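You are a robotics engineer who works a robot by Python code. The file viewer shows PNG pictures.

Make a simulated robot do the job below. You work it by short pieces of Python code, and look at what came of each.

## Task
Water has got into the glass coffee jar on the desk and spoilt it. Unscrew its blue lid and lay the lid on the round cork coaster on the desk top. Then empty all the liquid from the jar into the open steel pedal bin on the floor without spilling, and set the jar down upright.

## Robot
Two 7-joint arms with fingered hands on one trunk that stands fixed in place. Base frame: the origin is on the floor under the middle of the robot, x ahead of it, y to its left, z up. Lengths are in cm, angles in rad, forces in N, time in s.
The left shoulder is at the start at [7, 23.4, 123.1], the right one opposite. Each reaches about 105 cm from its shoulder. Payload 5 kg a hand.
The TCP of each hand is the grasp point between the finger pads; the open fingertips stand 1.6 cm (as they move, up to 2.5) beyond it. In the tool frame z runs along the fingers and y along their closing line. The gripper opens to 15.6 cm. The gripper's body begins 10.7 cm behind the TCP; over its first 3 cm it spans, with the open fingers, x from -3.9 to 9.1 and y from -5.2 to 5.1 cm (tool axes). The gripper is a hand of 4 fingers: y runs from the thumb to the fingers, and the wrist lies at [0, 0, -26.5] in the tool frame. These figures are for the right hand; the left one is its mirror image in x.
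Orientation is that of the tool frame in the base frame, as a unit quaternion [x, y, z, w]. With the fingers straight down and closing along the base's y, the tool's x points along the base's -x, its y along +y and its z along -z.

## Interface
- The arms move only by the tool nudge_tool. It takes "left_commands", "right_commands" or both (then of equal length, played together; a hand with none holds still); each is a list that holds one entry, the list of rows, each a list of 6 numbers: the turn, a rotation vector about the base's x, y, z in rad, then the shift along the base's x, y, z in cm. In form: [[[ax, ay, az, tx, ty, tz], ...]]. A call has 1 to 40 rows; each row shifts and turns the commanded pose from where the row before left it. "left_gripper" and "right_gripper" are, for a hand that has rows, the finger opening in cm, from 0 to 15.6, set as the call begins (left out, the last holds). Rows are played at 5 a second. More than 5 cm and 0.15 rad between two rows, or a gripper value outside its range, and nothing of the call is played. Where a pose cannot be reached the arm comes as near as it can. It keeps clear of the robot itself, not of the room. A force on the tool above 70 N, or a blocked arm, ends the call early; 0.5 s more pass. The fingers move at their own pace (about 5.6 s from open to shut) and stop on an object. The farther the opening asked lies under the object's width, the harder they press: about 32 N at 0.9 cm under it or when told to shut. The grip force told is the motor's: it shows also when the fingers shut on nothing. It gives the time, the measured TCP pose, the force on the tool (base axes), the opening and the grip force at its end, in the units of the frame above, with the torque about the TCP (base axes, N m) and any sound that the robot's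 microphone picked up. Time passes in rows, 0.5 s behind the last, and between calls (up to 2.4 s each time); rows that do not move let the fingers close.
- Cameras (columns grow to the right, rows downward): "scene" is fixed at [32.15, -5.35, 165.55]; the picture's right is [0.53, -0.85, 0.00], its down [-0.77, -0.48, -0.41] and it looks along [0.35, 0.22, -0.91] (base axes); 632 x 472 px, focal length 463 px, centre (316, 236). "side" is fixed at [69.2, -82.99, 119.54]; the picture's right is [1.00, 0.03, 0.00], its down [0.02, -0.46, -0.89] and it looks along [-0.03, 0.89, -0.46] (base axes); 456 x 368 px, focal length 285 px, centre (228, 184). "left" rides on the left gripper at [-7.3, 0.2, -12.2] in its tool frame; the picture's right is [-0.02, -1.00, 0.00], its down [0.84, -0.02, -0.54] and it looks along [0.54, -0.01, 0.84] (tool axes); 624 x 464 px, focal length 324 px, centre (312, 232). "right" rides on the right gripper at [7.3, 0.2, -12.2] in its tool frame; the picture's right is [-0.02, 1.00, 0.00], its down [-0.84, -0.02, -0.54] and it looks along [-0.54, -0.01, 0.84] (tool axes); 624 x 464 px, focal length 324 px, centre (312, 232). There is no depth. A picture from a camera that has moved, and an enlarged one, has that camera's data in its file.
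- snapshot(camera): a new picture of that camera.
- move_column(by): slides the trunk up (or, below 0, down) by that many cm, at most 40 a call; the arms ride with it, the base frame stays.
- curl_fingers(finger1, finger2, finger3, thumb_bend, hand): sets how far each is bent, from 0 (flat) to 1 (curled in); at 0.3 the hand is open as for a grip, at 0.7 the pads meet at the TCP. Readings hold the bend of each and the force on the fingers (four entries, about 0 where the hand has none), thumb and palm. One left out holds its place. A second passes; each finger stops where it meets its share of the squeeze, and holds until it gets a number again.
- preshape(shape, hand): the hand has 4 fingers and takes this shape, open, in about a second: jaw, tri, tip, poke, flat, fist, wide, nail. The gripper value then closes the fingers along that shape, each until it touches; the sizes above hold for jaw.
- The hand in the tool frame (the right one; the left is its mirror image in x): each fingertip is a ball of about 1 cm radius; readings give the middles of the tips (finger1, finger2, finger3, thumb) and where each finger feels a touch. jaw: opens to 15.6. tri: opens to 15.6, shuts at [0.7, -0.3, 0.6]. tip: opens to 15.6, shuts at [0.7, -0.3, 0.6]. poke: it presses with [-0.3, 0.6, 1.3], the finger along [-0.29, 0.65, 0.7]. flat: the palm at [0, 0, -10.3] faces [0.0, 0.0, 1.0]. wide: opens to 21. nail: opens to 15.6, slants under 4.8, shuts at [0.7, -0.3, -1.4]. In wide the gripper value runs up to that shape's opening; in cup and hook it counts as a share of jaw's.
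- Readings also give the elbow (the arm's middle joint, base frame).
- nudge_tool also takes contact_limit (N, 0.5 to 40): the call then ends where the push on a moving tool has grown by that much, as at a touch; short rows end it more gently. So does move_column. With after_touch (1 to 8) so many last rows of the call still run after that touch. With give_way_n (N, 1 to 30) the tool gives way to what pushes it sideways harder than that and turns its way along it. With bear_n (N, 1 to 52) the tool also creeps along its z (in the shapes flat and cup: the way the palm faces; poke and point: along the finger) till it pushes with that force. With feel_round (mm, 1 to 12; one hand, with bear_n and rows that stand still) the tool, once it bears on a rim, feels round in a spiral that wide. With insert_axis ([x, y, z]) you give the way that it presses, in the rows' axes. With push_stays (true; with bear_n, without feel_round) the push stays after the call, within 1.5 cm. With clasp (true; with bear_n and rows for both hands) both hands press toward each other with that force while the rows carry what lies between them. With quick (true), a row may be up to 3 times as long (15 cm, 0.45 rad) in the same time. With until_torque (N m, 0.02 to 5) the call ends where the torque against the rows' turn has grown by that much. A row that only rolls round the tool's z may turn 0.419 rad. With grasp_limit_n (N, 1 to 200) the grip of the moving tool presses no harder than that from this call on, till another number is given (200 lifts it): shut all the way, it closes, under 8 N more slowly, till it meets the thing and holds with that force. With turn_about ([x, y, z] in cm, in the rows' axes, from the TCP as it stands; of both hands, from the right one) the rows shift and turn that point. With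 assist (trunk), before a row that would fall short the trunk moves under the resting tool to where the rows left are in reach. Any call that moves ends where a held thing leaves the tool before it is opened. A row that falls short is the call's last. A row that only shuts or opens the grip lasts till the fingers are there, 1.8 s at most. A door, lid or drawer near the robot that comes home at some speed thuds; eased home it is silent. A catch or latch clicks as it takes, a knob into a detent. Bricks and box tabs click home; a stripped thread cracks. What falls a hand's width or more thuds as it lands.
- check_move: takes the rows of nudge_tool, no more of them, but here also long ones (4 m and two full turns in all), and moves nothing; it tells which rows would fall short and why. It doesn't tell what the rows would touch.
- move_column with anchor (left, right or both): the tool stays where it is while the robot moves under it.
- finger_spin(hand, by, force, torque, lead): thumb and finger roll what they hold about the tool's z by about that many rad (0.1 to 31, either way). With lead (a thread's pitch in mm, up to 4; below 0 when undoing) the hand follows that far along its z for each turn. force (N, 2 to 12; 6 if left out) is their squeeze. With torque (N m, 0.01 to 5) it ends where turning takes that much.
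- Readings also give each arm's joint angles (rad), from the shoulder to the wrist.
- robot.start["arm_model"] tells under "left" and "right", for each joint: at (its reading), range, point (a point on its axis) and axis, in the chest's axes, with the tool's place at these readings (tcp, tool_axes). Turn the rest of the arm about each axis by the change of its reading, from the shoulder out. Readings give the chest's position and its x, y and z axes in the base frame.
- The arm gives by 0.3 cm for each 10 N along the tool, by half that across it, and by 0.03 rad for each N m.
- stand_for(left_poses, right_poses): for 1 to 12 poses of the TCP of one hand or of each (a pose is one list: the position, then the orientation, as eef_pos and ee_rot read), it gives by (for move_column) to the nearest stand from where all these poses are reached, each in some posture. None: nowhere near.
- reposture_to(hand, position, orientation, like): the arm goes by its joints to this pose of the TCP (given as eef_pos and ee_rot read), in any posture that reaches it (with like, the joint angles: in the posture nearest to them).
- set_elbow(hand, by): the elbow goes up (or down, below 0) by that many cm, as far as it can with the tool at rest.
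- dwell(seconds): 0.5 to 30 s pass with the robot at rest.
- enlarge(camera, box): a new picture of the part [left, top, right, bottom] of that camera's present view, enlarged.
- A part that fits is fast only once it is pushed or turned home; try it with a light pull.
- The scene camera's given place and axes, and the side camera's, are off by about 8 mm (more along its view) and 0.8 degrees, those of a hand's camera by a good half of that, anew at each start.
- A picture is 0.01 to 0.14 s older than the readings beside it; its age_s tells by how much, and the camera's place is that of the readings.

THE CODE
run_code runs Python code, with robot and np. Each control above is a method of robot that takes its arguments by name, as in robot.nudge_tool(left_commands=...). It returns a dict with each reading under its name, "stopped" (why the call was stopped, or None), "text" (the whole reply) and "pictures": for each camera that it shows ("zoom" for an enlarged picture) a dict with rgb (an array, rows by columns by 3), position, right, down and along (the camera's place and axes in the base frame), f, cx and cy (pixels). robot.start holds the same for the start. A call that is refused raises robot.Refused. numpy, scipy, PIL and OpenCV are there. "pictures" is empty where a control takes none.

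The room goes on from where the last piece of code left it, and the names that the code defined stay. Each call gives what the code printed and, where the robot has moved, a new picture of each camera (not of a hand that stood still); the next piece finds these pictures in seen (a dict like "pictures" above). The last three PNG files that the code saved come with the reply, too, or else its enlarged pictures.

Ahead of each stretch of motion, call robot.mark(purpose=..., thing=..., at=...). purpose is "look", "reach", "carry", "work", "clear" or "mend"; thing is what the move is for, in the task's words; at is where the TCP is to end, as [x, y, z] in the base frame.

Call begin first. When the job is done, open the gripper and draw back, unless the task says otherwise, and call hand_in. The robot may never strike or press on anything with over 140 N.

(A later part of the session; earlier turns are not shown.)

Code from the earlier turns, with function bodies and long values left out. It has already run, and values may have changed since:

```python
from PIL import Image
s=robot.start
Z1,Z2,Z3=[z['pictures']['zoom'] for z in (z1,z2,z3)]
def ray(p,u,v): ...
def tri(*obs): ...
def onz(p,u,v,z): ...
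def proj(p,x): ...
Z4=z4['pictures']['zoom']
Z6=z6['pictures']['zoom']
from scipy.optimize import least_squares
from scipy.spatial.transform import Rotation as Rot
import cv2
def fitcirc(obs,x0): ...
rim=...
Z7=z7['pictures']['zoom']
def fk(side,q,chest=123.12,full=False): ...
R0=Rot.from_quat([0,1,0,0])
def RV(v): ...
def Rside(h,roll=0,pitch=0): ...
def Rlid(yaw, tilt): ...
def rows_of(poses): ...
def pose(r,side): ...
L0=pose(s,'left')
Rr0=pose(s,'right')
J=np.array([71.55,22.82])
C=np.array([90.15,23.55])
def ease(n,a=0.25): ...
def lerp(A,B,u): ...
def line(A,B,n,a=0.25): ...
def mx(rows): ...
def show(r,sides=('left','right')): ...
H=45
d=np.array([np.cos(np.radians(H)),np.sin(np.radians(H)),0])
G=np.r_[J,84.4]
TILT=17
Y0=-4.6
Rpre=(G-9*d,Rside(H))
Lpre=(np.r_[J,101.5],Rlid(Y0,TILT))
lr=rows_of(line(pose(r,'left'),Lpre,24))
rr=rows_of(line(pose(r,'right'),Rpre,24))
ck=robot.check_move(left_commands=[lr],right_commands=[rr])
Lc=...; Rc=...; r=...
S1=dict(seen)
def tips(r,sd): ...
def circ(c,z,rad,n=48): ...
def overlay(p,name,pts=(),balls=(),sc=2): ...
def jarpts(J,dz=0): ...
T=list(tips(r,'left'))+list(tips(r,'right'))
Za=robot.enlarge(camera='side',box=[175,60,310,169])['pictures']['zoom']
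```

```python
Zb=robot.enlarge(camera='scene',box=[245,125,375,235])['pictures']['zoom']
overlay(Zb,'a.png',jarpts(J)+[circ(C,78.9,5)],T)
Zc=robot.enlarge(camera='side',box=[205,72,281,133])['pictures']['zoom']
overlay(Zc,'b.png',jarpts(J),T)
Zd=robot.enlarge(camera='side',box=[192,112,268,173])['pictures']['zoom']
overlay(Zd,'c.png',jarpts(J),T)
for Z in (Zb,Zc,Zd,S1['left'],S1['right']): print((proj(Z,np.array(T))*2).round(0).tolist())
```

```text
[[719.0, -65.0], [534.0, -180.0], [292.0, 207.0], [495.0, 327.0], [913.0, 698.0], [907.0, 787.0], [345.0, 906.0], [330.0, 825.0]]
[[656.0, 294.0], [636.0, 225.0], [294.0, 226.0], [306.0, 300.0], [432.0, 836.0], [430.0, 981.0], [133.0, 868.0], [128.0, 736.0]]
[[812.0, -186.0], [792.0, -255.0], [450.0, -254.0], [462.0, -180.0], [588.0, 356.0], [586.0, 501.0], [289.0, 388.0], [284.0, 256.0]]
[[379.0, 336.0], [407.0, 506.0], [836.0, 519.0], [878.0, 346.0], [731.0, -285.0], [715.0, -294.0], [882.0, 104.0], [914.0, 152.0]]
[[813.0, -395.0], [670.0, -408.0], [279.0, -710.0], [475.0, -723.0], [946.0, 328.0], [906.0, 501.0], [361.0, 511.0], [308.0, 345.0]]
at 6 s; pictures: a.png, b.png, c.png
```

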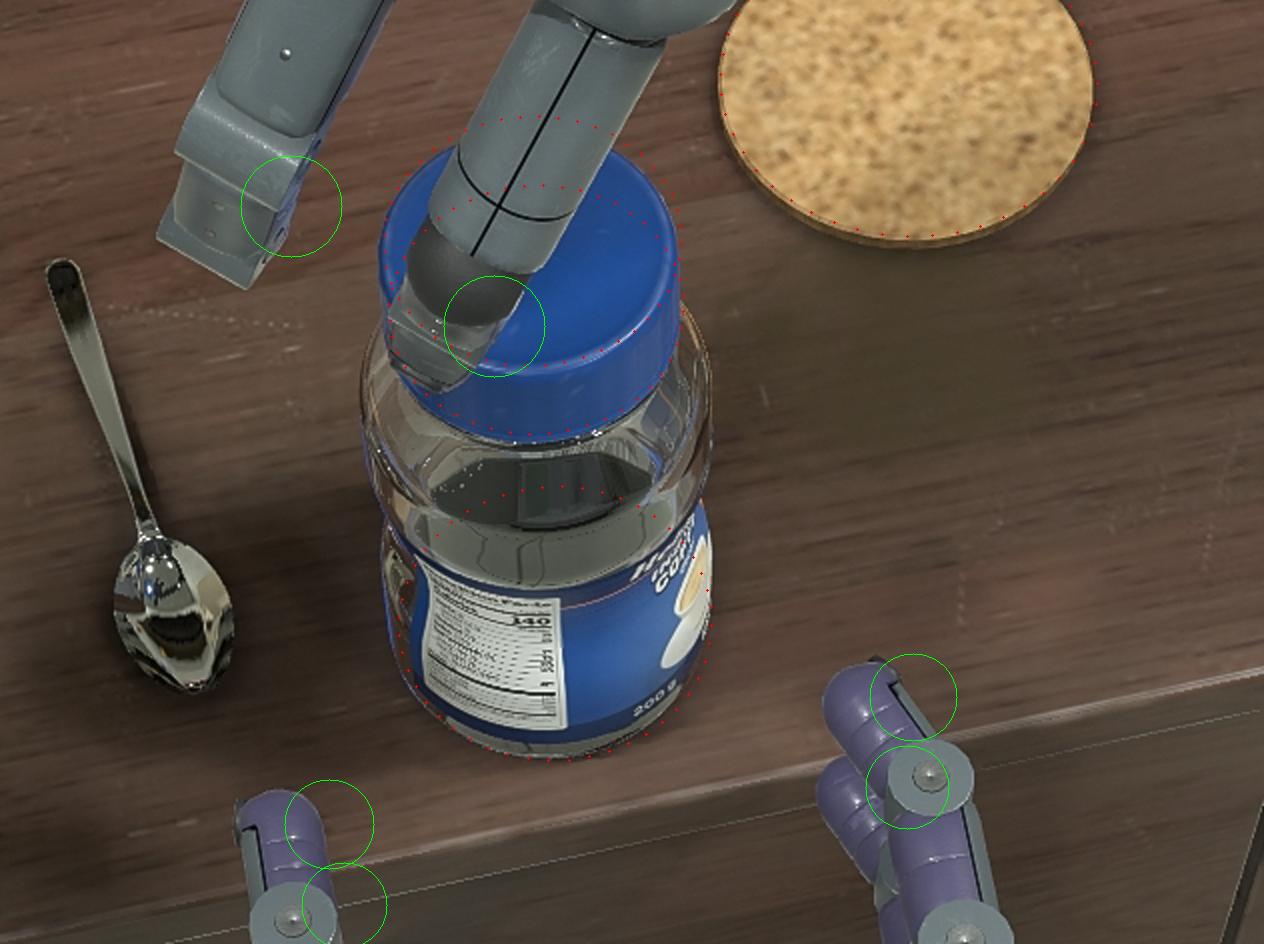

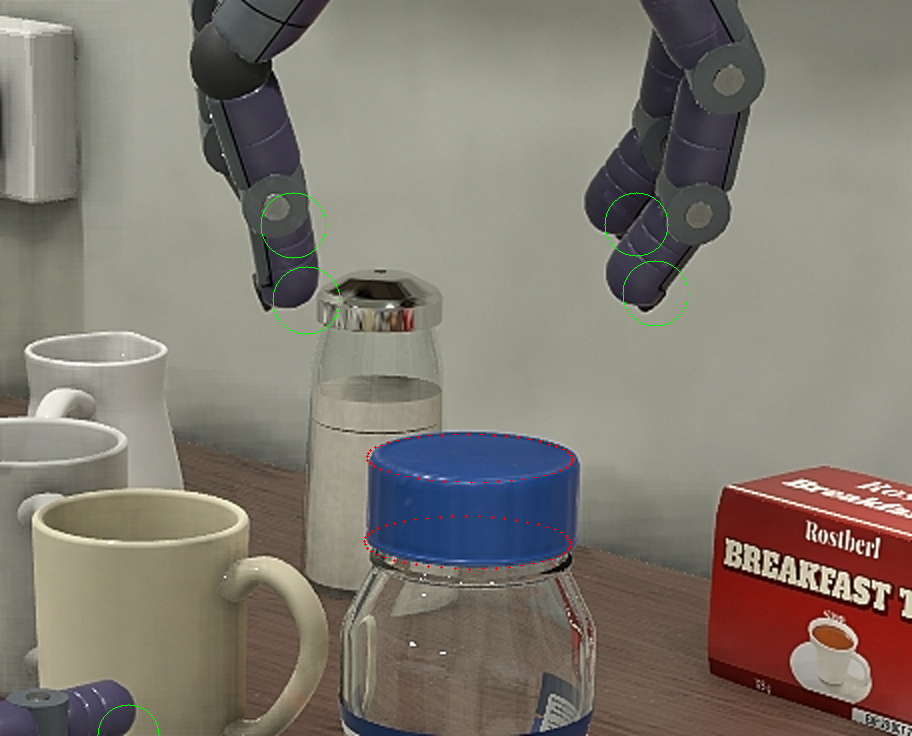

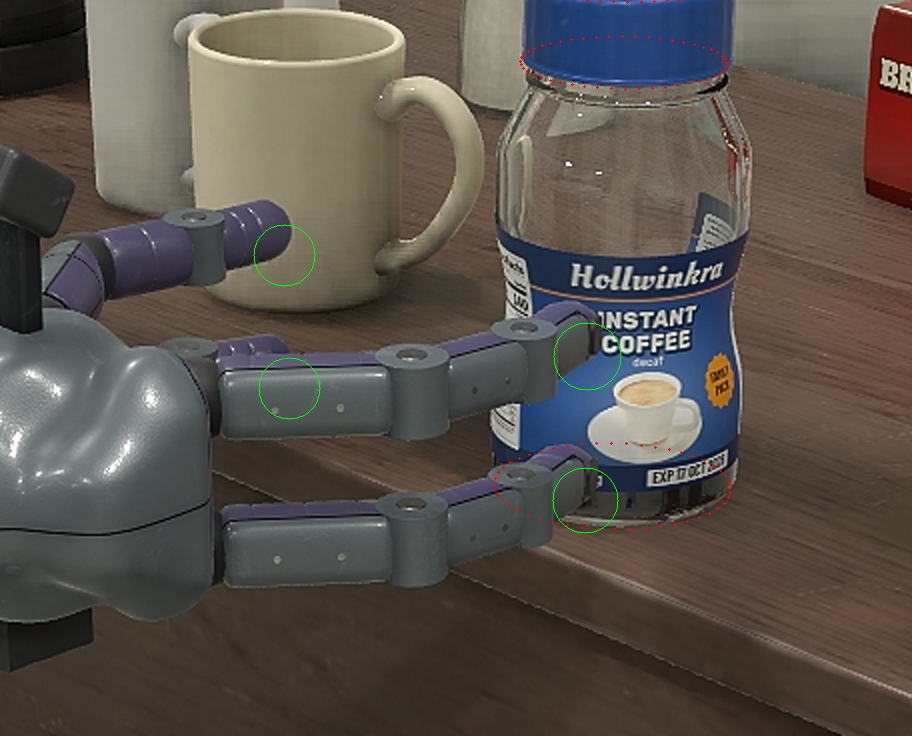

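```python
CI={'scene':0,'side':1,'left':2,'right':3}
def cal(p,name,x):
    e=x[6*CI[name]:6*CI[name]+6];M=np.stack([p['right'],p['down'],p['along']],1).astype(float)
    M2=M@RV(e[3:]).as_matrix();q=dict(p);q['position']=np.array(p['position'])+M@e[:3]
    q['right'],q['down'],q['along']=M2.T;return q
known=[(Zb,'scene',{4:(863,703),5:(856,793),7:(281,830)}),(Zc,'side',{0:(636,274),1:(615,203),3:(288,278)}),
(Zd,'side',{4:(570,331),5:(568,475),7:(263,228)}),
(S1['left'],'left',{0:(388,324),1:(417,497),2:(840,503),3:(880,335),6:(885,105),7:(916,153)}),
(S1['right'],'right',{4:(944,333),5:(903,512),6:(340,525),7:(281,350)})]
h2=lambda L:[(u/2,v/2) for u,v in L]
circs=[('top',Z1,'scene',[(248,138),(181,192),(316,190),(200,154),(296,154)]),
('top',Zc,'side',h2([(369,458),(580,459),(474,432),(474,484)])),
('top',S1['left'],'left',h2([(497,215),(724,215),(612,323),(535,295),(690,293)])),
('bot',S1['right'],'right',h2([(525,22),(777,14)])),('bot',Zc,'side',h2([(474,564)])),('bot',S1['left'],'left',h2([(612,73)])),('bot',Zb,'scene',h2([(535,441)])),
('base',S1['right'],'right',h2([(652,535),(575,510),(730,510)])),('base',Zd,'side',h2([(612,526)])),('base',Zb,'scene',h2([(550,759)])),
('co',Z1,'scene',[(420,47),(337,117),(508,119),(424,188)]),('co',Z2,'side',[(286,268),(404,272),(345,248),(345,292)]),
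('co',S1['left'],'left',h2([(72,0),(304,20),(235,107),(150,78)])),('co',S1['right'],'right',h2([(787,318),(870,289)])),
('rim',Z3,'scene',rim[0][1]),('rim',Z4,'side',rim[1][1]),('rim',Z6,'right',rim[2][1]),('rim',Z7,'left',[(560,90),(350,326),(490,242),(548,5)])]
def res(x):
    o=[]
    for i in range(4):
        k=1 if i<2 else .55
        o+=list(x[6*i:6*i+3]/(np.array([.6,.6,1.])*k))+list(x[6*i+3:6*i+6]/(0.011*k))
    for p,n,dd in known:
        q=cal(p,n,x)
        for i,(u,v) in dd.items():
            w=(T[i]-q['position'])@q['along'];o+=list((proj(q,T[i])-[u/2,v/2])*w/q['f']/0.12)
    g=x[24:]
    M={'top':(g[:2],g[2],g[3]),'bot':(g[:2],g[4],g[3]+.03),'base':(g[:2],g[5],g[6]),'co':(g[7:9],g[9],g[10]),'rim':(g[11:13],g[13],g[14])}
    for nm,p,n,pts in circs:
        q=cal(p,n,x);X=circ(*M[nm],n=360);U=proj(q,X);U2=np.roll(U,1,0);D=U2-U;w=((X-q['position'])@q['along']).mean()
        for uv in pts:
            t=np.clip(((uv-U)*D).sum(1)/(D*D).sum(1),0,1);E=uv-(U+t[:,None]*D);i=np.argmin((E*E).sum(1))
            o+=list(E[i]*w/q['f']/(0.2 if nm=='rim' else 0.08))
    return np.array(o)
x0=np.r_[np.zeros(24),72.1,22,94.6,3.15,92.1,78.2,3.7,90.6,22.6,78.5,5,65,-8.5,34.6,12.4]
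sol=least_squares(res,x0,x_scale=np.r_[np.tile([1,1,1,.01,.01,.01],4),np.ones(15)]);X=sol.x
print(X[:24].reshape(4,6).round(3));print(X[24:].round(2));print(np.sqrt(np.diag(np.linalg.inv(sol.jac.T@sol.jac)))[24:].round(2),np.abs(sol.fun).max())
c=X[24:26];q=cal(S1['right'],'right',X)
for (l,vl),(rr_,vr) in [((536,35),(765,28)),((532,52),(770,43)),((522,95),(781,85)),((511,145),(793,135)),((514,195),(791,185)),((523,245),(785,235)),((537,300),(770,292)),((543,335),(765,328)),((539,385),(772,378)),((540,410),(773,402)),((545,455),(768,448))]:
    out=[]
    for u,v in ((l,vl),(rr_,vr)):
        o,dd=ray(q,u/2,v/2);t=((c-o[:2])@dd[:2])/(dd[:2]@dd[:2]);out.append(o+t*dd)
    print(((out[0]+out[1])/2)[2].round(2),[np.linalg.norm(a[:2]-c).round(2) for a in out])
```

```text
[[ 0.492 -0.333 -0.015 -0.002  0.007  0.003]
 [-0.141 -0.057 -0.264 -0.008  0.008 -0.006]
 [ 0.019  0.356 -0.285  0.004 -0.008 -0.007]
 [ 0.405 -0.215  0.518  0.002 -0.006  0.001]]
[72.26 22.05 94.56  3.18 92.13 77.99  3.66 90.95 22.53 78.64  5.01 65.49
 -8.77 34.03 12.42]
[0.05 0.07 0.07 0.03 0.07 0.13 0.12 0.11 0.11 0.1  0.04 0.14 0.18 0.38
 0.07] 1.4013556470784174
91.85 [np.float64(2.99), np.float64(2.95)]
91.5 [np.float64(3.13), np.float64(3.1)]
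90.55 [np.float64(3.5), np.float64(3.48)]
89.37 [np.float64(3.94), np.float64(3.91)]
88.1 [np.float64(4.01), np.float64(4.0)]
86.71 [np.float64(3.91), np.float64(3.98)]
84.99 [np.float64(3.66), np.float64(3.71)]
83.81 [np.float64(3.58), np.float64(3.66)]
82.1 [np.float64(3.88), np.float64(4.04)]
81.2 [np.float64(3.94), np.float64(4.16)]
79.37 [np.float64(3.94), np.float64(4.16)]
at 6 s; pictures: none, as the robot has not moved
```

```python
J=X[24:26].copy();C=X[31:33].copy();BIN=X[35:37].copy();ZL=93.33
TILT=18;Y0=-4.88
def Lp(c,yaw,tilt=None):
    R=Rlid(yaw,TILT if tilt is None else tilt);return (np.array(c,float)-R.apply([0,0,0.6]),R)
Gp=(np.r_[J,84.05]-0.3*d,Rside(H));Lg=Lp(np.r_[J,ZL],Y0)
ps=[Lc,Lg]+[Lp(np.r_[J,ZL],y) for y in np.linspace(Y0,0.7,20)[1:]]+[Lp(np.r_[J,ZL+4],0.6),Lp(np.r_[C-[4,0],ZL+2],0.1),Lp(np.r_[C,79.85],0,19)]
print(robot.check_move(left_commands=[rows_of(ps)],right_commands=[rows_of([Rc]+[Gp]*(len(ps)-1))])['text'])
robot.mark(purpose='reach',thing='glass coffee jar and its blue lid',at=Gp[0].tolist())
r=robot.nudge_tool(left_commands=[rows_of(line(Lc,Lg,9,.4))],right_commands=[rows_of(line(Rc,Gp,9,.4))])
Lc,Rc=Lg,Gp
show(r)
Z6r=[0.]*6
if r['stopped'] is None:
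    r=robot.nudge_tool(right_commands=[[Z6r]*6],right_gripper=6.3)
    show(r)
```

```text
every row is in reach
left fingertips at the last pose, as now bent (base frame): [[88.9, 17.3, 79.1], [93.0, 17.3, 80.5], [93.0, 27.7, 80.5], [88.9, 27.7, 79.1]]
right fingertips at the last pose, as now bent (base frame): [[77.3, 17.6, 86.3], [77.3, 17.6, 81.9], [67.8, 27.1, 81.9], [67.7, 27.0, 86.3]]
t 8.6 stopped None chest [0.03, -0.0, 117.02]
left {'eef_pos': [72.08, 21.85, 93.73], 'ee_rot': [0.754, 0.639, 0.117, -0.102], 'wrist_force': [-0.8, -0.6, -0.8], 'wrist_torque': [0.04, -0.03, -0.01], 'grip_width': 8.43, 'grasp_force': 0.1, 'shape': 'jaw', 'bend': [0.48, 0.48, 0.48, 0.48], 'finger forces': [0.1, 0.1, 0.0, 0.0, 0.1, 0.0], 'fingertips': [[-2.18, 5.21, 0.57], [2.21, 5.31, 0.59], [2.31, -5.18, 0.55], [-2.2, -5.18, 0.63]], 'joint angles': [1.693, 0.59, -1.681, 1.192, -1.745, 1.703, -2.728], 'elbow': [37.77, 40.35, 120.48]}
right {'eef_pos': [72.13, 21.94, 84.08], 'ee_rot': [0.653, 0.271, 0.654, -0.27], 'wrist_force': [0.0, 0.4, 0.1], 'wrist_torque': [-0.02, -0.02, -0.01], 'grip_width': 11.13, 'grasp_force': 0.1, 'shape': 'jaw', 'bend': [0.41, 0.41, 0.41, 0.42], 'finger forces': [0.0, 0.0, 0.1, 0.0, 0.0, 0.0], 'fingertips': [[2.22, 6.66, 0.75], [-2.23, 6.75, 0.71], [-2.23, -6.7, 0.73], [2.2, -6.7, 0.65]], 'joint angles': [0.22, -0.031, -0.712, 1.539, 0.513, -0.166, 1.182], 'elbow': [17.16, -20.04, 83.12]}
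{"left joints allow a turn about the tool's z of": [0.175, -5.76], "right joints allow a turn about the tool's z of": [0.524, -4.189]}
t 11.0 stopped None chest [0.04, 0.01, 117.02]
left {'eef_pos': [72.09, 21.86, 93.76], 'ee_rot': [0.753, 0.639, 0.117, -0.102], 'wrist_force': [0.0, 0.2, -0.4], 'mean force': [-0.08, -0.13, -0.18], 'wrist_torque': [-0.02, -0.03, 0.02], 'grip_width': 8.43, 'grasp_force': 0.0, 'shape': 'jaw', 'bend': [0.48, 0.48, 0.48, 0.48], 'finger forces': [0.0, 0.1, 0.1, 0.0, 0.0, 0.1], 'fingertips': [[-2.18, 5.21, 0.57], [2.21, 5.31, 0.59], [2.31, -5.18, 0.55], [-2.2, -5.18, 0.63]], 'joint angles': [1.695, 0.59, -1.679, 1.192, -1.744, 1.703, -2.728], 'elbow': [37.77, 40.35, 120.48]}
right {'eef_pos': [72.16, 21.98, 84.08], 'ee_rot': [0.653, 0.271, 0.653, -0.272], 'wrist_force': [1.8, 1.2, 0.3], 'mean force': [1.1, 0.48, 0.05], 'wrist_torque': [0.01, -0.01, -0.03], 'grip_width': 7.06, 'grasp_force': 25.9, 'shape': 'jaw', 'bend': [0.53, 0.53, 0.52, 0.51], 'finger forces': [23.4, 24.5, 24.1, 0.0, 21.7, 0.1], 'fingertips': [[2.28, 4.39, 0.59], [-2.31, 4.42, 0.54], [-2.27, -4.59, 0.57], [2.23, -4.54, 0.57]], 'touch': [[2.25, 3.7, 0.44], [-2.35, 3.81, 0.38], [-2.24, -4.03, 0.33], [2.33, -3.96, 0.25]], 'joint angles': [0.22, -0.035, -0.71, 1.538, 0.513, -0.166, 1.182], 'elbow': [17.21, -20.27, 83.29]}
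{"right joints allow a turn about the tool's z of": [0.524, -4.189]}
at 11 s; pictures: scene, right, left, side
```

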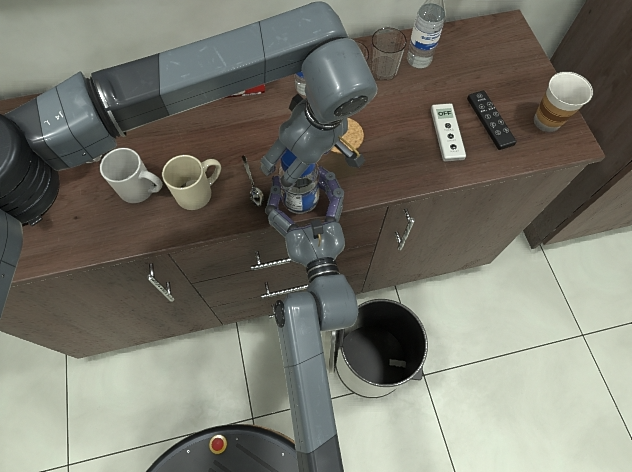

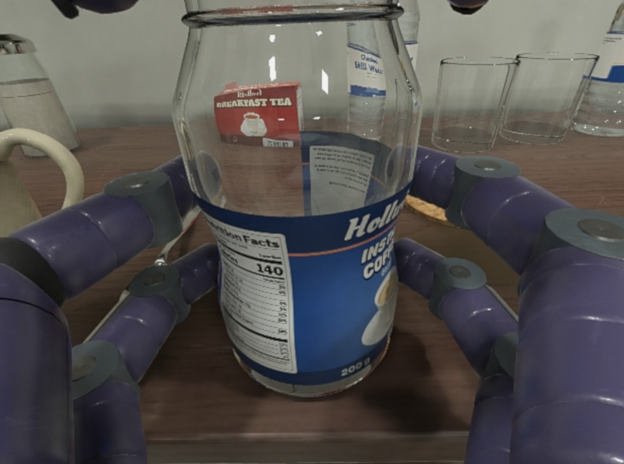

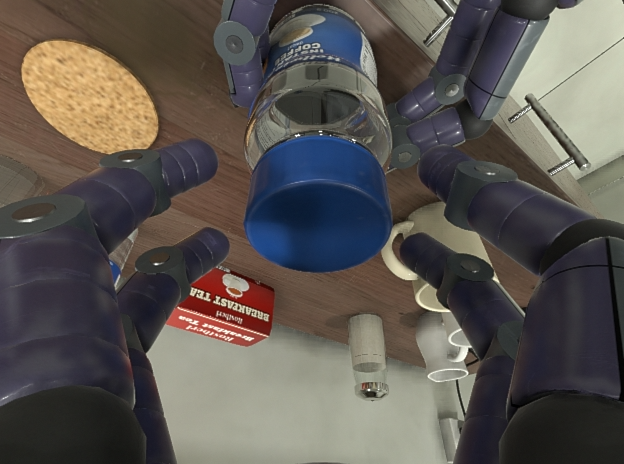

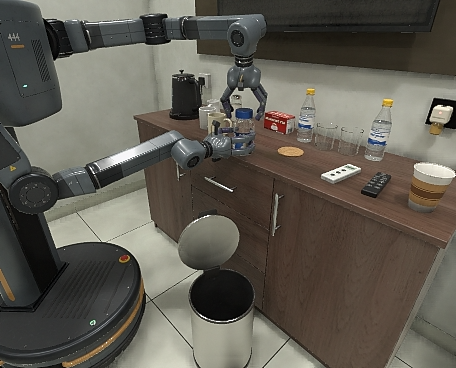

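```python
S2=dict(seen)
T=list(tips(r,'left'))+list(tips(r,'right'));print(np.round(T,2),np.mean(T[:4],0),np.mean(T[4:],0),Lc[0],Rc[0])
def jarpts(J,dz=0): return [circ(J,94.56+dz,3.18),circ(J,92.13+dz,3.2),circ(J,78.0+dz,3.66)]
Zc2=robot.enlarge(camera='side',box=[200,85,290,160])['pictures']['zoom']
overlay(cal(S2['left'],'left',X),'a.png',jarpts(J)+[circ(C,78.64,5)],T);overlay(cal(Zc2,'side',X),'b.png',jarpts(J),T)
```

```text
[[76.92 19.14 92.53]
 [77.7  23.25 93.85]
 [67.36 25.04 93.97]
 [66.67 20.82 92.51]
 [75.69 19.3  86.35]
 [75.67 19.25 81.76]
 [69.31 25.62 81.82]
 [69.34 25.58 86.32]] [72.16174849 22.06382072 93.21377727] [72.50348549 22.43878997 84.06291255] [72.23175778 21.8656316  93.90063391] [72.05055723 21.83631145 84.05      ]
at 11 s; pictures: a.png, b.png
```

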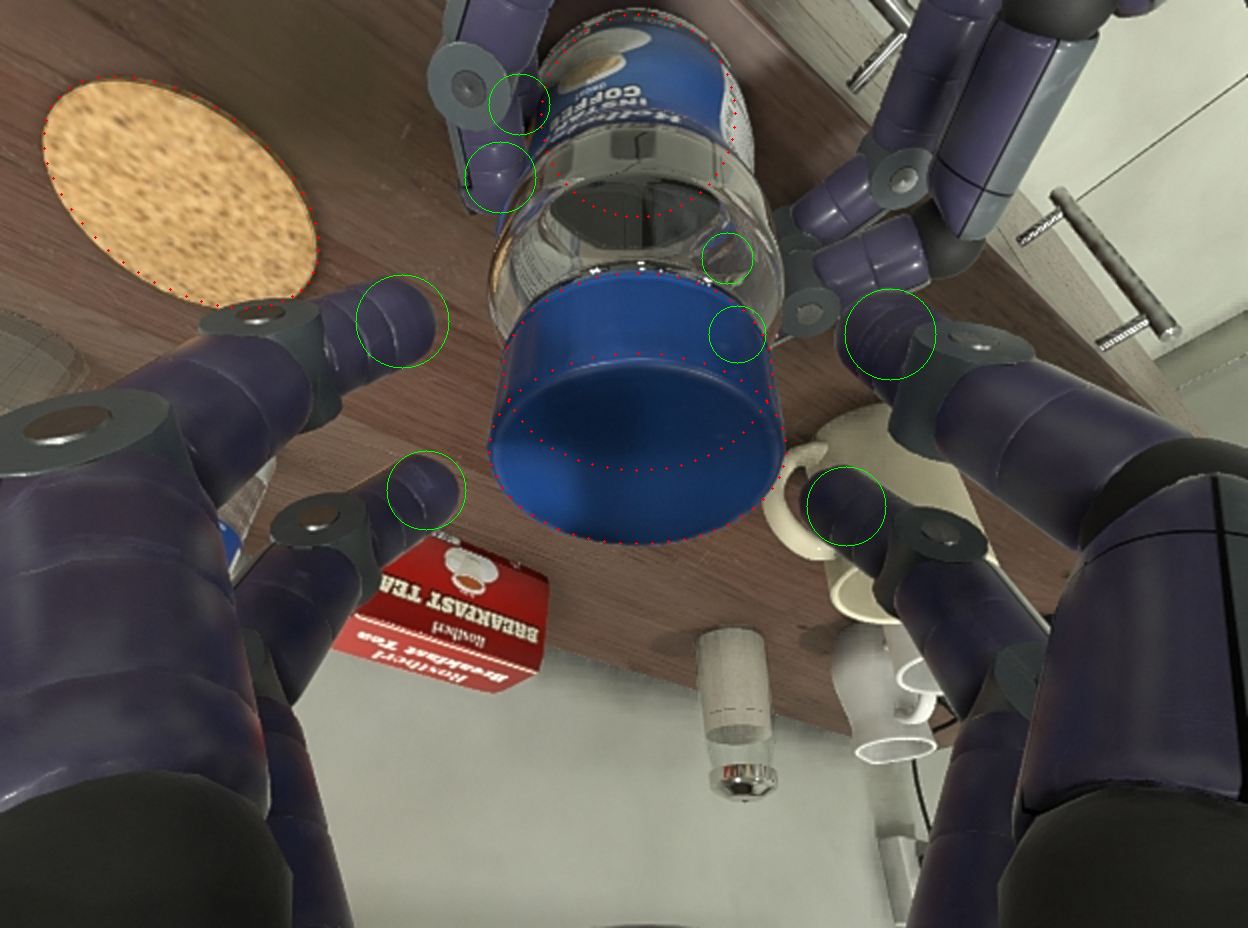

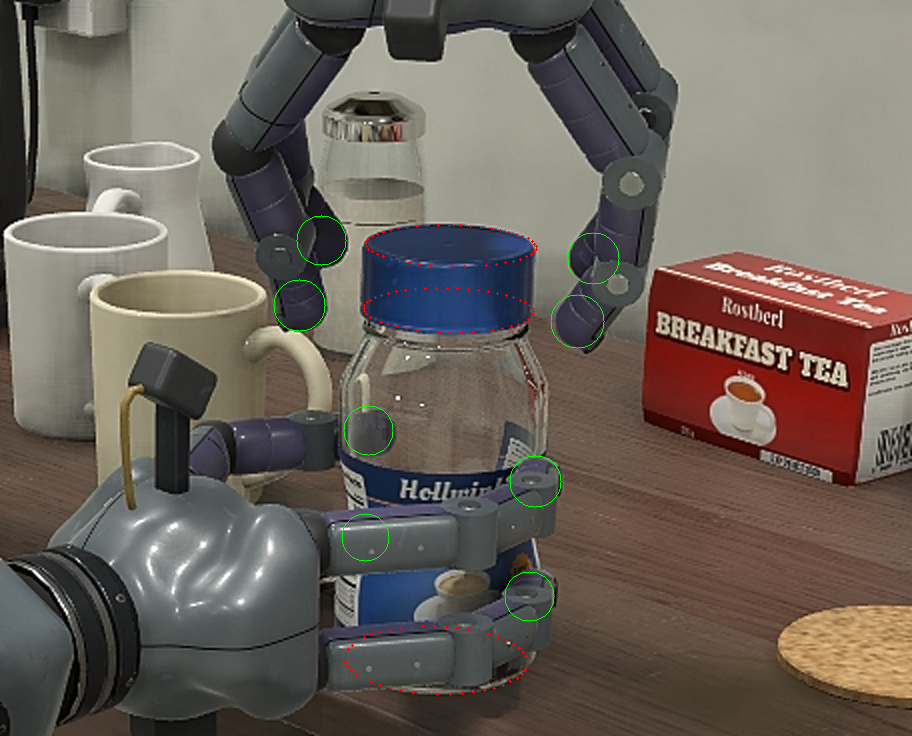

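```python
ZL=93.56
Lg=Lp(np.r_[J+[0.04,0],ZL],Y0)
robot.mark(purpose='reach',thing='blue lid',at=Lg[0].tolist())
r=robot.nudge_tool(left_commands=[rows_of([Lc,Lg])+[Z6r]*4],left_gripper=3.7);Lc=Lg
show(r);print(tips(r,'left').round(2))
```

```text
t 12.3 stopped None chest [0.03, 0.01, 117.01]
left {'eef_pos': [72.17, 21.86, 93.88], 'ee_rot': [0.755, 0.638, 0.118, -0.1], 'wrist_force': [-2.3, 0.0, 0.7], 'mean force': [-1.76, 0.58, -0.08], 'wrist_torque': [-0.2, 0.11, -0.13], 'grip_width': 4.9, 'grasp_force': 31.9, 'shape': 'jaw', 'bend': [0.59, 0.59, 0.59, 0.57], 'finger forces': [27.4, 26.5, 24.9, 0.1, 27.3, 0.0], 'fingertips': [[-2.23, 3.22, 0.48], [2.2, 3.2, 0.49], [2.18, -3.25, 0.42], [-2.29, -3.08, 0.54]], 'touch': [[-1.78, 2.72, 0.58], [1.9, 2.72, 0.43], [1.78, -2.85, 0.37], [-1.99, -2.64, 0.59]], 'joint angles': [1.695, 0.593, -1.677, 1.197, -1.744, 1.703, -2.73], 'elbow': [37.64, 40.27, 120.36]}
right {'eef_pos': [72.17, 21.94, 84.09], 'ee_rot': [0.653, 0.27, 0.653, -0.273], 'wrist_force': [1.1, -0.4, 0.4], 'mean force': [2.15, 0.58, 0.56], 'wrist_torque': [0.11, 0.11, 0.08], 'grip_width': 7.03, 'grasp_force': 26.1, 'shape': 'jaw', 'bend': [0.53, 0.53, 0.52, 0.51], 'finger forces': [23.8, 23.8, 23.3, 0.1, 20.8, 0.2], 'fingertips': [[2.28, 4.39, 0.59], [-2.31, 4.42, 0.54], [-2.27, -4.59, 0.57], [2.23, -4.54, 0.57]], 'touch': [[2.35, 3.78, 0.4], [-2.3, 3.8, 0.36], [-2.26, -3.96, 0.45], [2.23, -4.11, 0.18]], 'joint angles': [0.222, -0.03, -0.714, 1.539, 0.518, -0.166, 1.185], 'elbow': [17.04, -20.11, 83.22]}
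{"left joints allow a turn about the tool's z of": [0.175, -5.76]}
[[75.01 19.37 92.74]
 [75.7  23.54 94.08]
 [69.33 24.58 94.15]
 [68.8  20.39 92.67]]
at 12 s; pictures: scene, right, left, side
```

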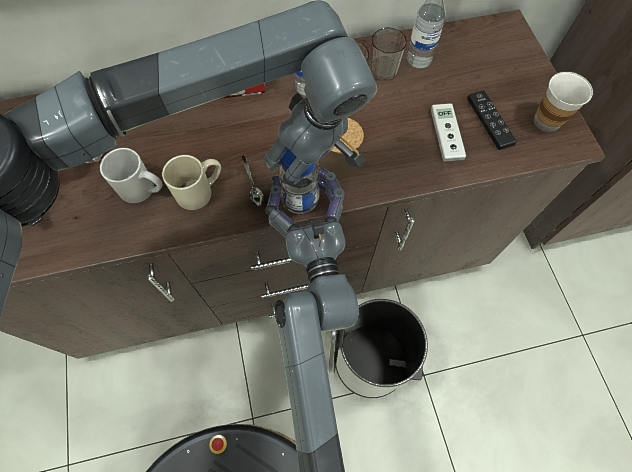

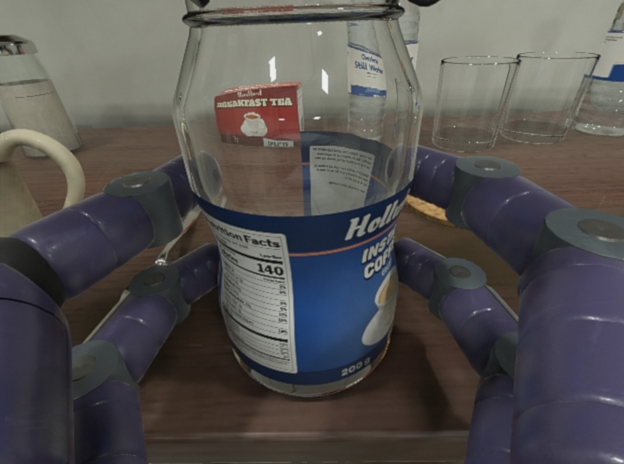

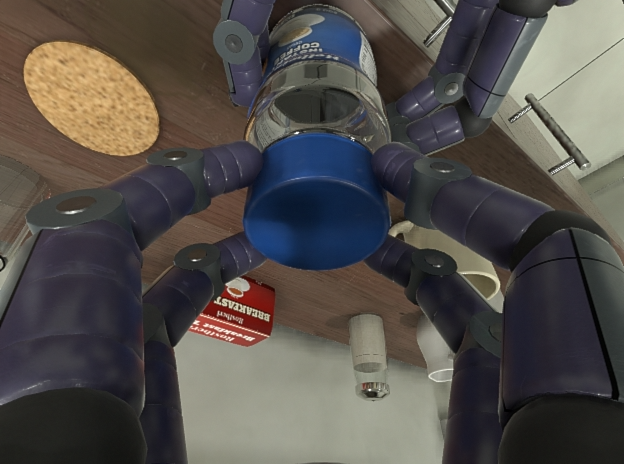

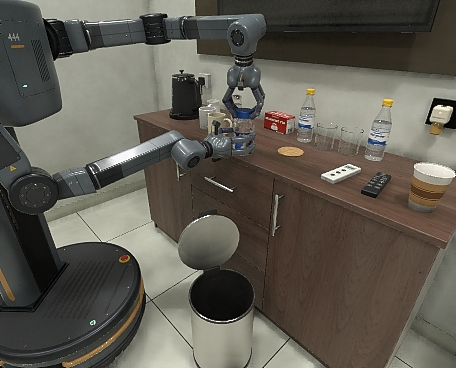

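```python
JC=J+[0.0,0.0];yaw=Y0;zl=ZL
def twist(dy,dz,n,a=0.2,**kw):
    global Lc,yaw,zl
    ps=[Lc]+[Lp(np.r_[JC,zl+dz*u],yaw+dy*u) for u in ease(n,a)[1:]]
    rows=rows_of(ps);ck=robot.check_move(left_commands=[rows])['text']
    assert ck.startswith('every'),ck
    robot.mark(purpose='work',thing='blue lid',at=ps[-1][0].tolist())
    r=robot.nudge_tool(left_commands=[rows],**kw);Lc=ps[-1];yaw+=dy;zl+=dz
    return r
r=twist(1.0,0.05,11,0.3);show(r);print(Lc[0],(pose(r,'left')[1]*Lc[1].inv()).as_rotvec())
```

```text
t 15.2 stopped None chest [0.05, 0.01, 117.01]
left {'eef_pos': [72.46, 21.92, 94.01], 'ee_rot': [0.36, 0.92, 0.055, -0.144], 'wrist_force': [-0.5, -1.9, -2.2], 'wrist_torque': [-0.18, -0.12, -0.04], 'grip_width': 4.93, 'grasp_force': 32.3, 'shape': 'jaw', 'bend': [0.59, 0.59, 0.59, 0.57], 'finger forces': [28.0, 27.3, 26.8, 0.0, 28.4, 0.0], 'fingertips': [[-2.23, 3.22, 0.48], [2.2, 3.2, 0.49], [2.18, -3.25, 0.42], [-2.34, -3.19, 0.42]], 'touch': [[-1.82, 2.74, 0.59], [1.96, 2.72, 0.36], [1.8, -2.78, 0.42], [-1.91, -2.72, 0.73]], 'joint angles': [1.634, 0.431, -1.623, 0.805, -1.627, 1.881, -1.962], 'elbow': [40.24, 35.03, 118.81]}
right {'eef_pos': [72.15, 21.98, 84.08], 'ee_rot': [0.654, 0.27, 0.652, -0.271], 'wrist_force': [0.4, 0.8, 1.1], 'wrist_torque': [0.07, 0.14, 0.08], 'grip_width': 7.02, 'grasp_force': 26.1, 'shape': 'jaw', 'bend': [0.53, 0.53, 0.52, 0.51], 'finger forces': [22.6, 22.7, 24.0, 0.0, 20.7, 0.0], 'fingertips': [[2.28, 4.39, 0.59], [-2.31, 4.42, 0.54], [-2.27, -4.59, 0.57], [2.23, -4.54, 0.57]], 'touch': [[2.28, 3.67, 0.45], [-2.4, 3.8, 0.51], [-2.26, -4.0, 0.38], [2.41, -3.92, 0.18]], 'joint angles': [0.222, -0.031, -0.712, 1.539, 0.517, -0.168, 1.183], 'elbow': [17.03, -20.2, 83.25]}
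{"left joints allow a turn about the tool's z of": [1.047, -4.887]}
[72.3998078  21.92364185 94.18063391] [-0.00494065 -0.00171844 -0.00717533]
at 15 s; pictures: scene, right, left, side
```

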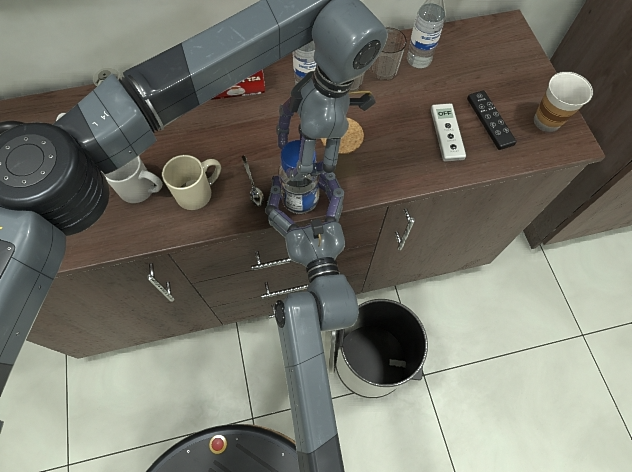

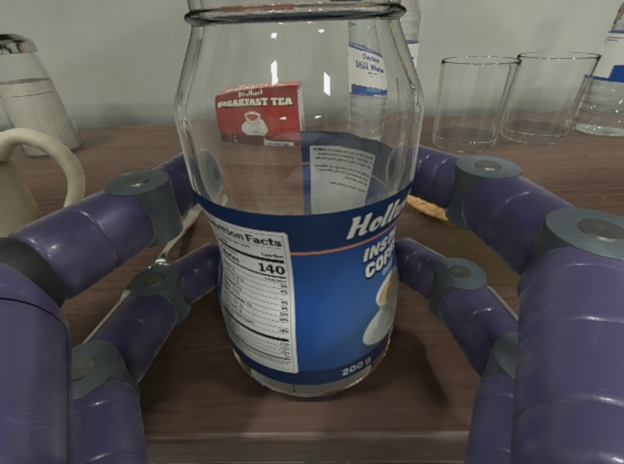

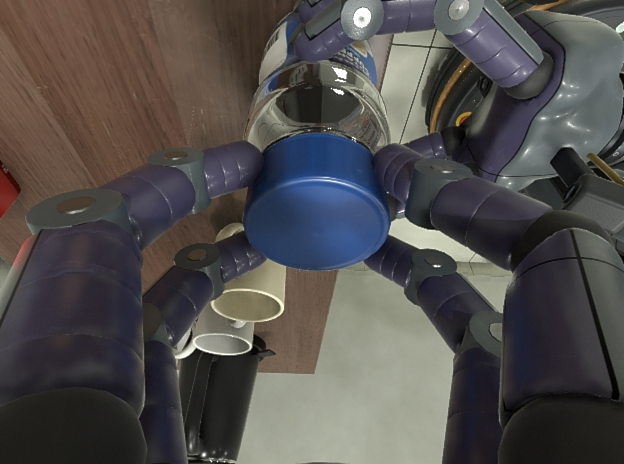

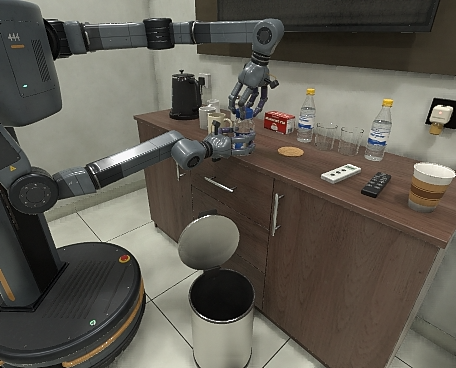

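```python
r=twist(4.3,0.24,34,0.12);show(r);print(Lc[0],(pose(r,'left')[1]*Lc[1].inv()).as_rotvec());print(r['text'][-400:])
Zc3=robot.enlarge(camera='side',box=[205,85,281,146])['pictures']['zoom']
overlay(cal(Zc3,'side',X),'b.png',jarpts(J))
```

```text
t 23.2 stopped None chest [0.02, 0.01, 117.0]
left {'eef_pos': [72.1, 21.92, 94.43], 'ee_rot': [0.966, 0.205, 0.153, -0.03], 'wrist_force': [-0.6, -1.8, 0.2], 'wrist_torque': [-0.02, 0.04, -0.01], 'grip_width': 4.9, 'grasp_force': 32.0, 'shape': 'jaw', 'bend': [0.59, 0.59, 0.59, 0.57], 'finger forces': [28.2, 28.6, 28.3, 0.0, 26.5, 0.0], 'fingertips': [[-2.23, 3.22, 0.48], [2.2, 3.2, 0.49], [2.18, -3.25, 0.42], [-2.34, -3.19, 0.42]], 'touch': [[-1.8, 2.72, 0.61], [1.89, 2.71, 0.36], [1.75, -2.77, 0.38], [-1.86, -2.74, 0.57]], 'joint angles': [1.602, 0.833, -1.518, 1.489, -1.827, 1.494, 2.646], 'elbow': [33.26, 47.35, 118.29]}
right {'eef_pos': [72.12, 21.96, 84.07], 'ee_rot': [0.653, 0.271, 0.653, -0.271], 'wrist_force': [-0.8, 1.4, 0.2], 'wrist_torque': [0.0, -0.03, -0.03], 'grip_width': 7.03, 'grasp_force': 26.0, 'shape': 'jaw', 'bend': [0.53, 0.53, 0.52, 0.51], 'finger forces': [22.6, 23.4, 24.2, 0.0, 21.3, 0.0], 'fingertips': [[2.28, 4.39, 0.59], [-2.31, 4.42, 0.54], [-2.27, -4.59, 0.57], [2.23, -4.54, 0.57]], 'touch': [[2.26, 3.71, 0.35], [-2.26, 3.81, 0.35], [-2.3, -4.0, 0.43], [2.32, -3.86, 0.17]], 'joint angles': [0.22, -0.031, -0.712, 1.539, 0.513, -0.166, 1.182], 'elbow': [17.03, -20.2, 83.25]}
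{"left joints allow a turn about the tool's z of": [5.585, -0.349]}
[72.09339326 21.97284053 94.42063391] [-0.00477065 -0.0010181  -0.00252982]
1, 0.35], [-2.26, 3.81, 0.35], [-2.3, -4.0, 0.43], [2.32, -3.86, 0.17]]
right_joint angles: [0.22, -0.031, -0.712, 1.539, 0.513, -0.166, 1.182]
right_elbow: [17.03, -20.2, 83.25]
left joints allow a turn about the tool's z of: [5.585, -0.349]
trunk travel left (down, up): [-55.6, 38.4]
chest position: [0.02, 0.01, 117.0]
chest axes: [[1.0, 0.0, -0.0002], [0.0, 1.0, -0.0002], [0.0002, 0.0002, 1.0]]
at 23 s; pictures: scene, right, left, side, b.png
```

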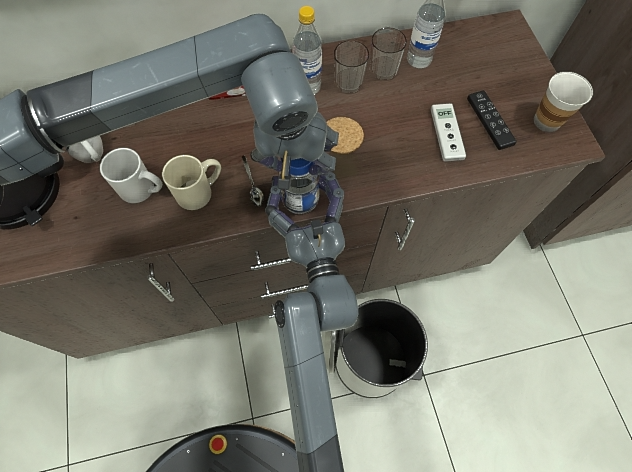

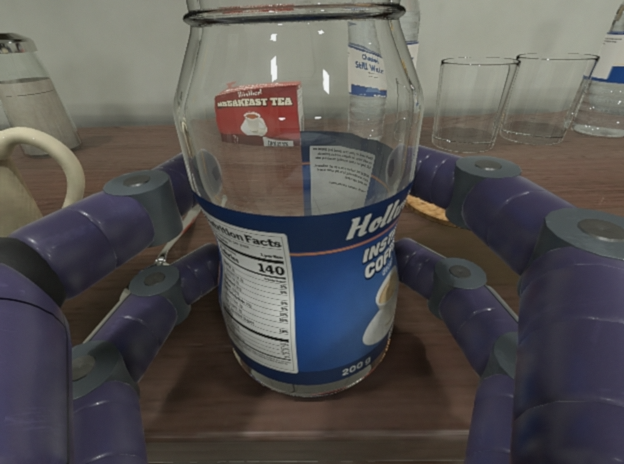

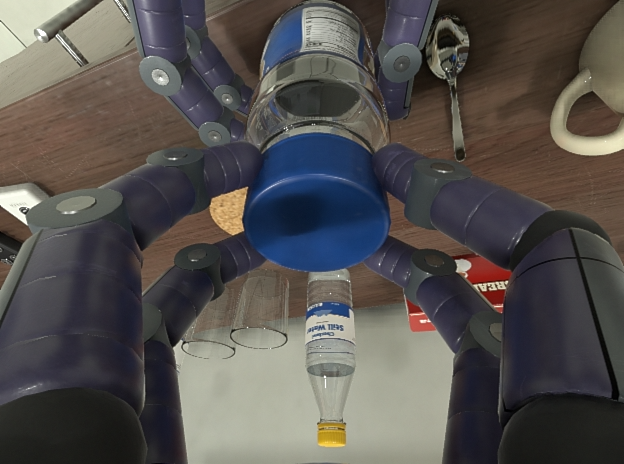

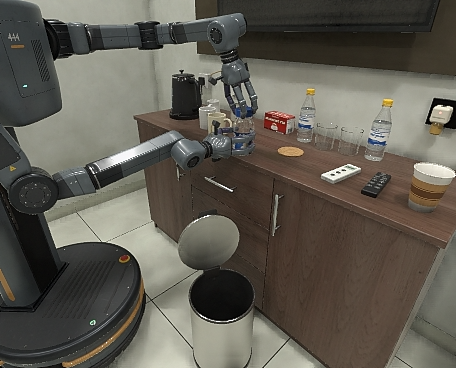

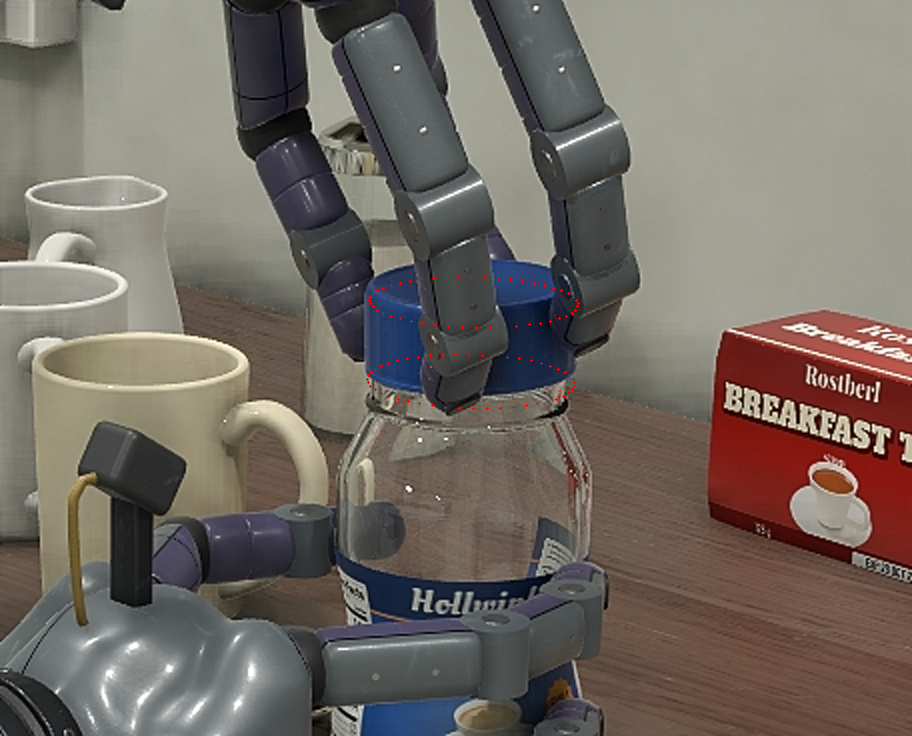

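```python
robot.mark(purpose='carry',thing='blue lid',at=(Lc[0]+[0,0,3.5]).tolist())
rows=[[0,0,0,0,0,z] for z in (0.2,0.3,0.5,0.5,0.5,0.5,0.5,0.5)]
r=robot.nudge_tool(left_commands=[rows],contact_limit=6);show(r)
if r['stopped'] is None: Lc=(Lc[0]+[0,0,3.5],Lc[1])
Zc3=robot.enlarge(camera='side',box=[205,85,281,146])['pictures']['zoom']
overlay(cal(Zc3,'side',X),'b.png',jarpts(J))
```

```text
t 25.3 stopped None chest [0.06, 0.1, 116.97]
left {'eef_pos': [72.02, 21.83, 97.99], 'ee_rot': [0.966, 0.205, 0.153, -0.03], 'wrist_force': [0.1, 0.4, 0.0], 'wrist_torque': [0.0, 0.0, 0.02], 'grip_width': 4.9, 'grasp_force': 31.5, 'shape': 'jaw', 'bend': [0.59, 0.59, 0.59, 0.57], 'finger forces': [27.9, 28.6, 28.5, 0.1, 26.4, 0.0], 'fingertips': [[-2.23, 3.22, 0.48], [2.2, 3.2, 0.49], [2.18, -3.25, 0.42], [-2.34, -3.19, 0.42]], 'touch': [[-1.82, 2.77, 0.6], [1.86, 2.73, 0.39], [1.83, -2.83, 0.46], [-1.91, -2.71, 0.53]], 'joint angles': [1.662, 0.827, -1.518, 1.48, -1.792, 1.538, 2.634], 'elbow': [32.96, 47.21, 119.57]}
right {'eef_pos': [72.12, 21.95, 84.09], 'ee_rot': [0.653, 0.271, 0.653, -0.272], 'wrist_force': [-0.1, 1.0, 1.1], 'wrist_torque': [0.09, 0.07, 0.02], 'grip_width': 7.03, 'grasp_force': 26.2, 'shape': 'jaw', 'bend': [0.53, 0.53, 0.52, 0.51], 'finger forces': [22.2, 23.3, 22.7, 0.1, 20.8, 0.1], 'fingertips': [[2.28, 4.39, 0.59], [-2.31, 4.42, 0.54], [-2.27, -4.59, 0.57], [2.11, -4.44, 0.55]], 'touch': [[2.36, 3.68, 0.56], [-2.34, 3.79, 0.36], [-2.28, -4.0, 0.35], [2.3, -3.84, 0.19]], 'joint angles': [0.218, -0.033, -0.71, 1.541, 0.513, -0.168, 1.183], 'elbow': [16.75, -20.12, 83.46]}
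{"left joints allow a turn about the tool's z of": [5.585, -0.349]}
at 25 s; pictures: scene, right, left, side, b.png
```

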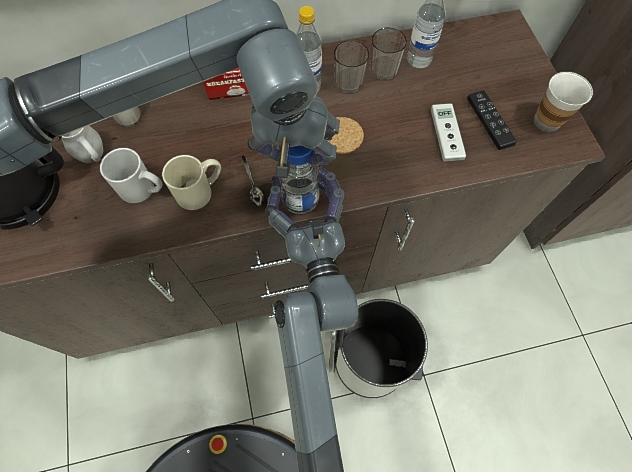

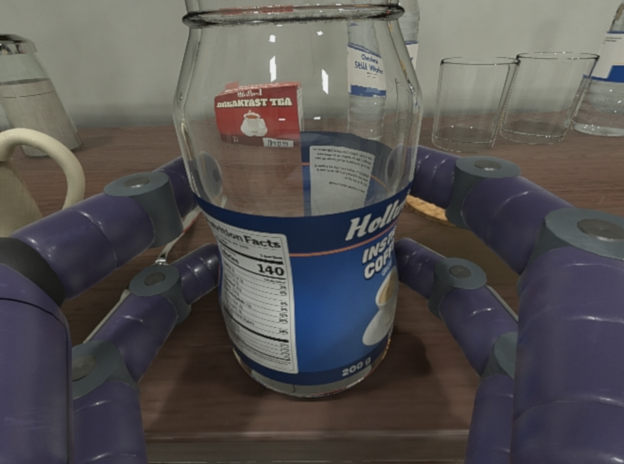

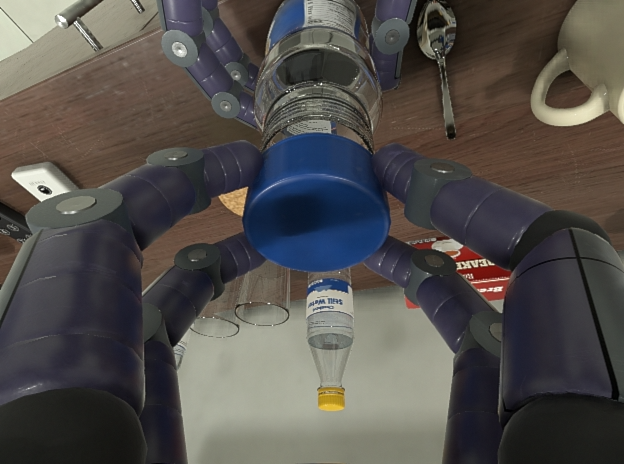

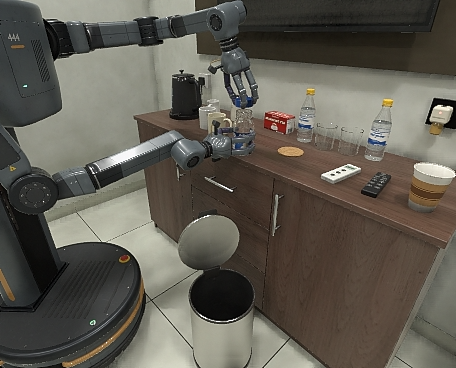

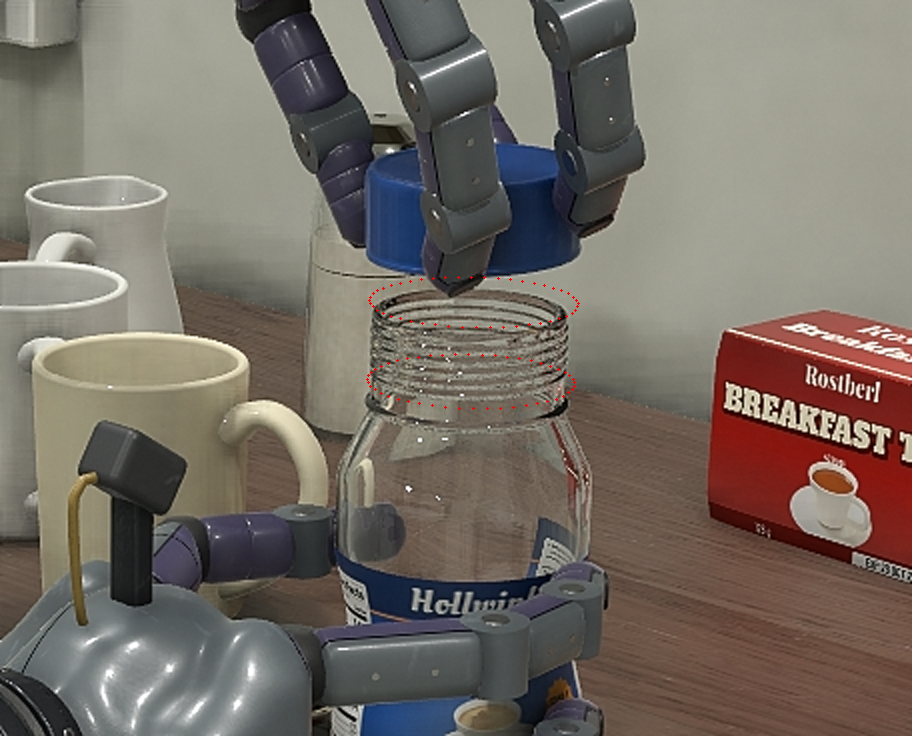

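```python
Ze=robot.enlarge(camera='side',box=[190,105,266,166])['pictures']['zoom']
pr,Rr=pose(r,'right')
def cambox(sg):
    c=np.array([sg*7.3,0.2,-12.2]);al=np.array([-sg*.54,0,.84]);dn=np.array([-sg*.84,0,-.54])
    return np.array([c+a*al+b*dn+[0,e,0] for a in np.linspace(-2.4,0,4) for b in np.linspace(-1.6,1.6,5) for e in np.linspace(-1.6,1.6,5) if (a in(-2.4,0))+(abs(b)==1.6)+(abs(e)==1.6)>=2])
overlay(cal(Ze,'side',X),'b.png',[pr+Rr.apply(cambox(1))])
for yw in (0,0.25,0.42,-0.3):
    p,R=Lp(np.r_[C,80.0],yw,18.5);B=p+R.apply(cambox(-1))
    print(yw,np.linalg.norm(B[:,:2]-J,axis=1).min().round(2),B[:,2].min().round(1),np.linalg.norm(B-tips(r,'right')[0],axis=1).min().round(1),
      robot.check_move(left_commands=[rows_of([Lc,Lp(np.r_[C-[3,0],96],yw,18.5),(p,R)])])['text'][:150])
```

```text
Traceback (most recent call last):
  File "code16", line 7, in <module>
    overlay(cal(Ze,'side',X),'b.png',[pr+Rr.apply(cambox(1))])
                                         ~~~~~~~~^^^^^^^^^^^
ValueError: Expected input of shape (3,) or (P, 3), got (0,).
at 25 s; pictures: 056_zoom.png
```

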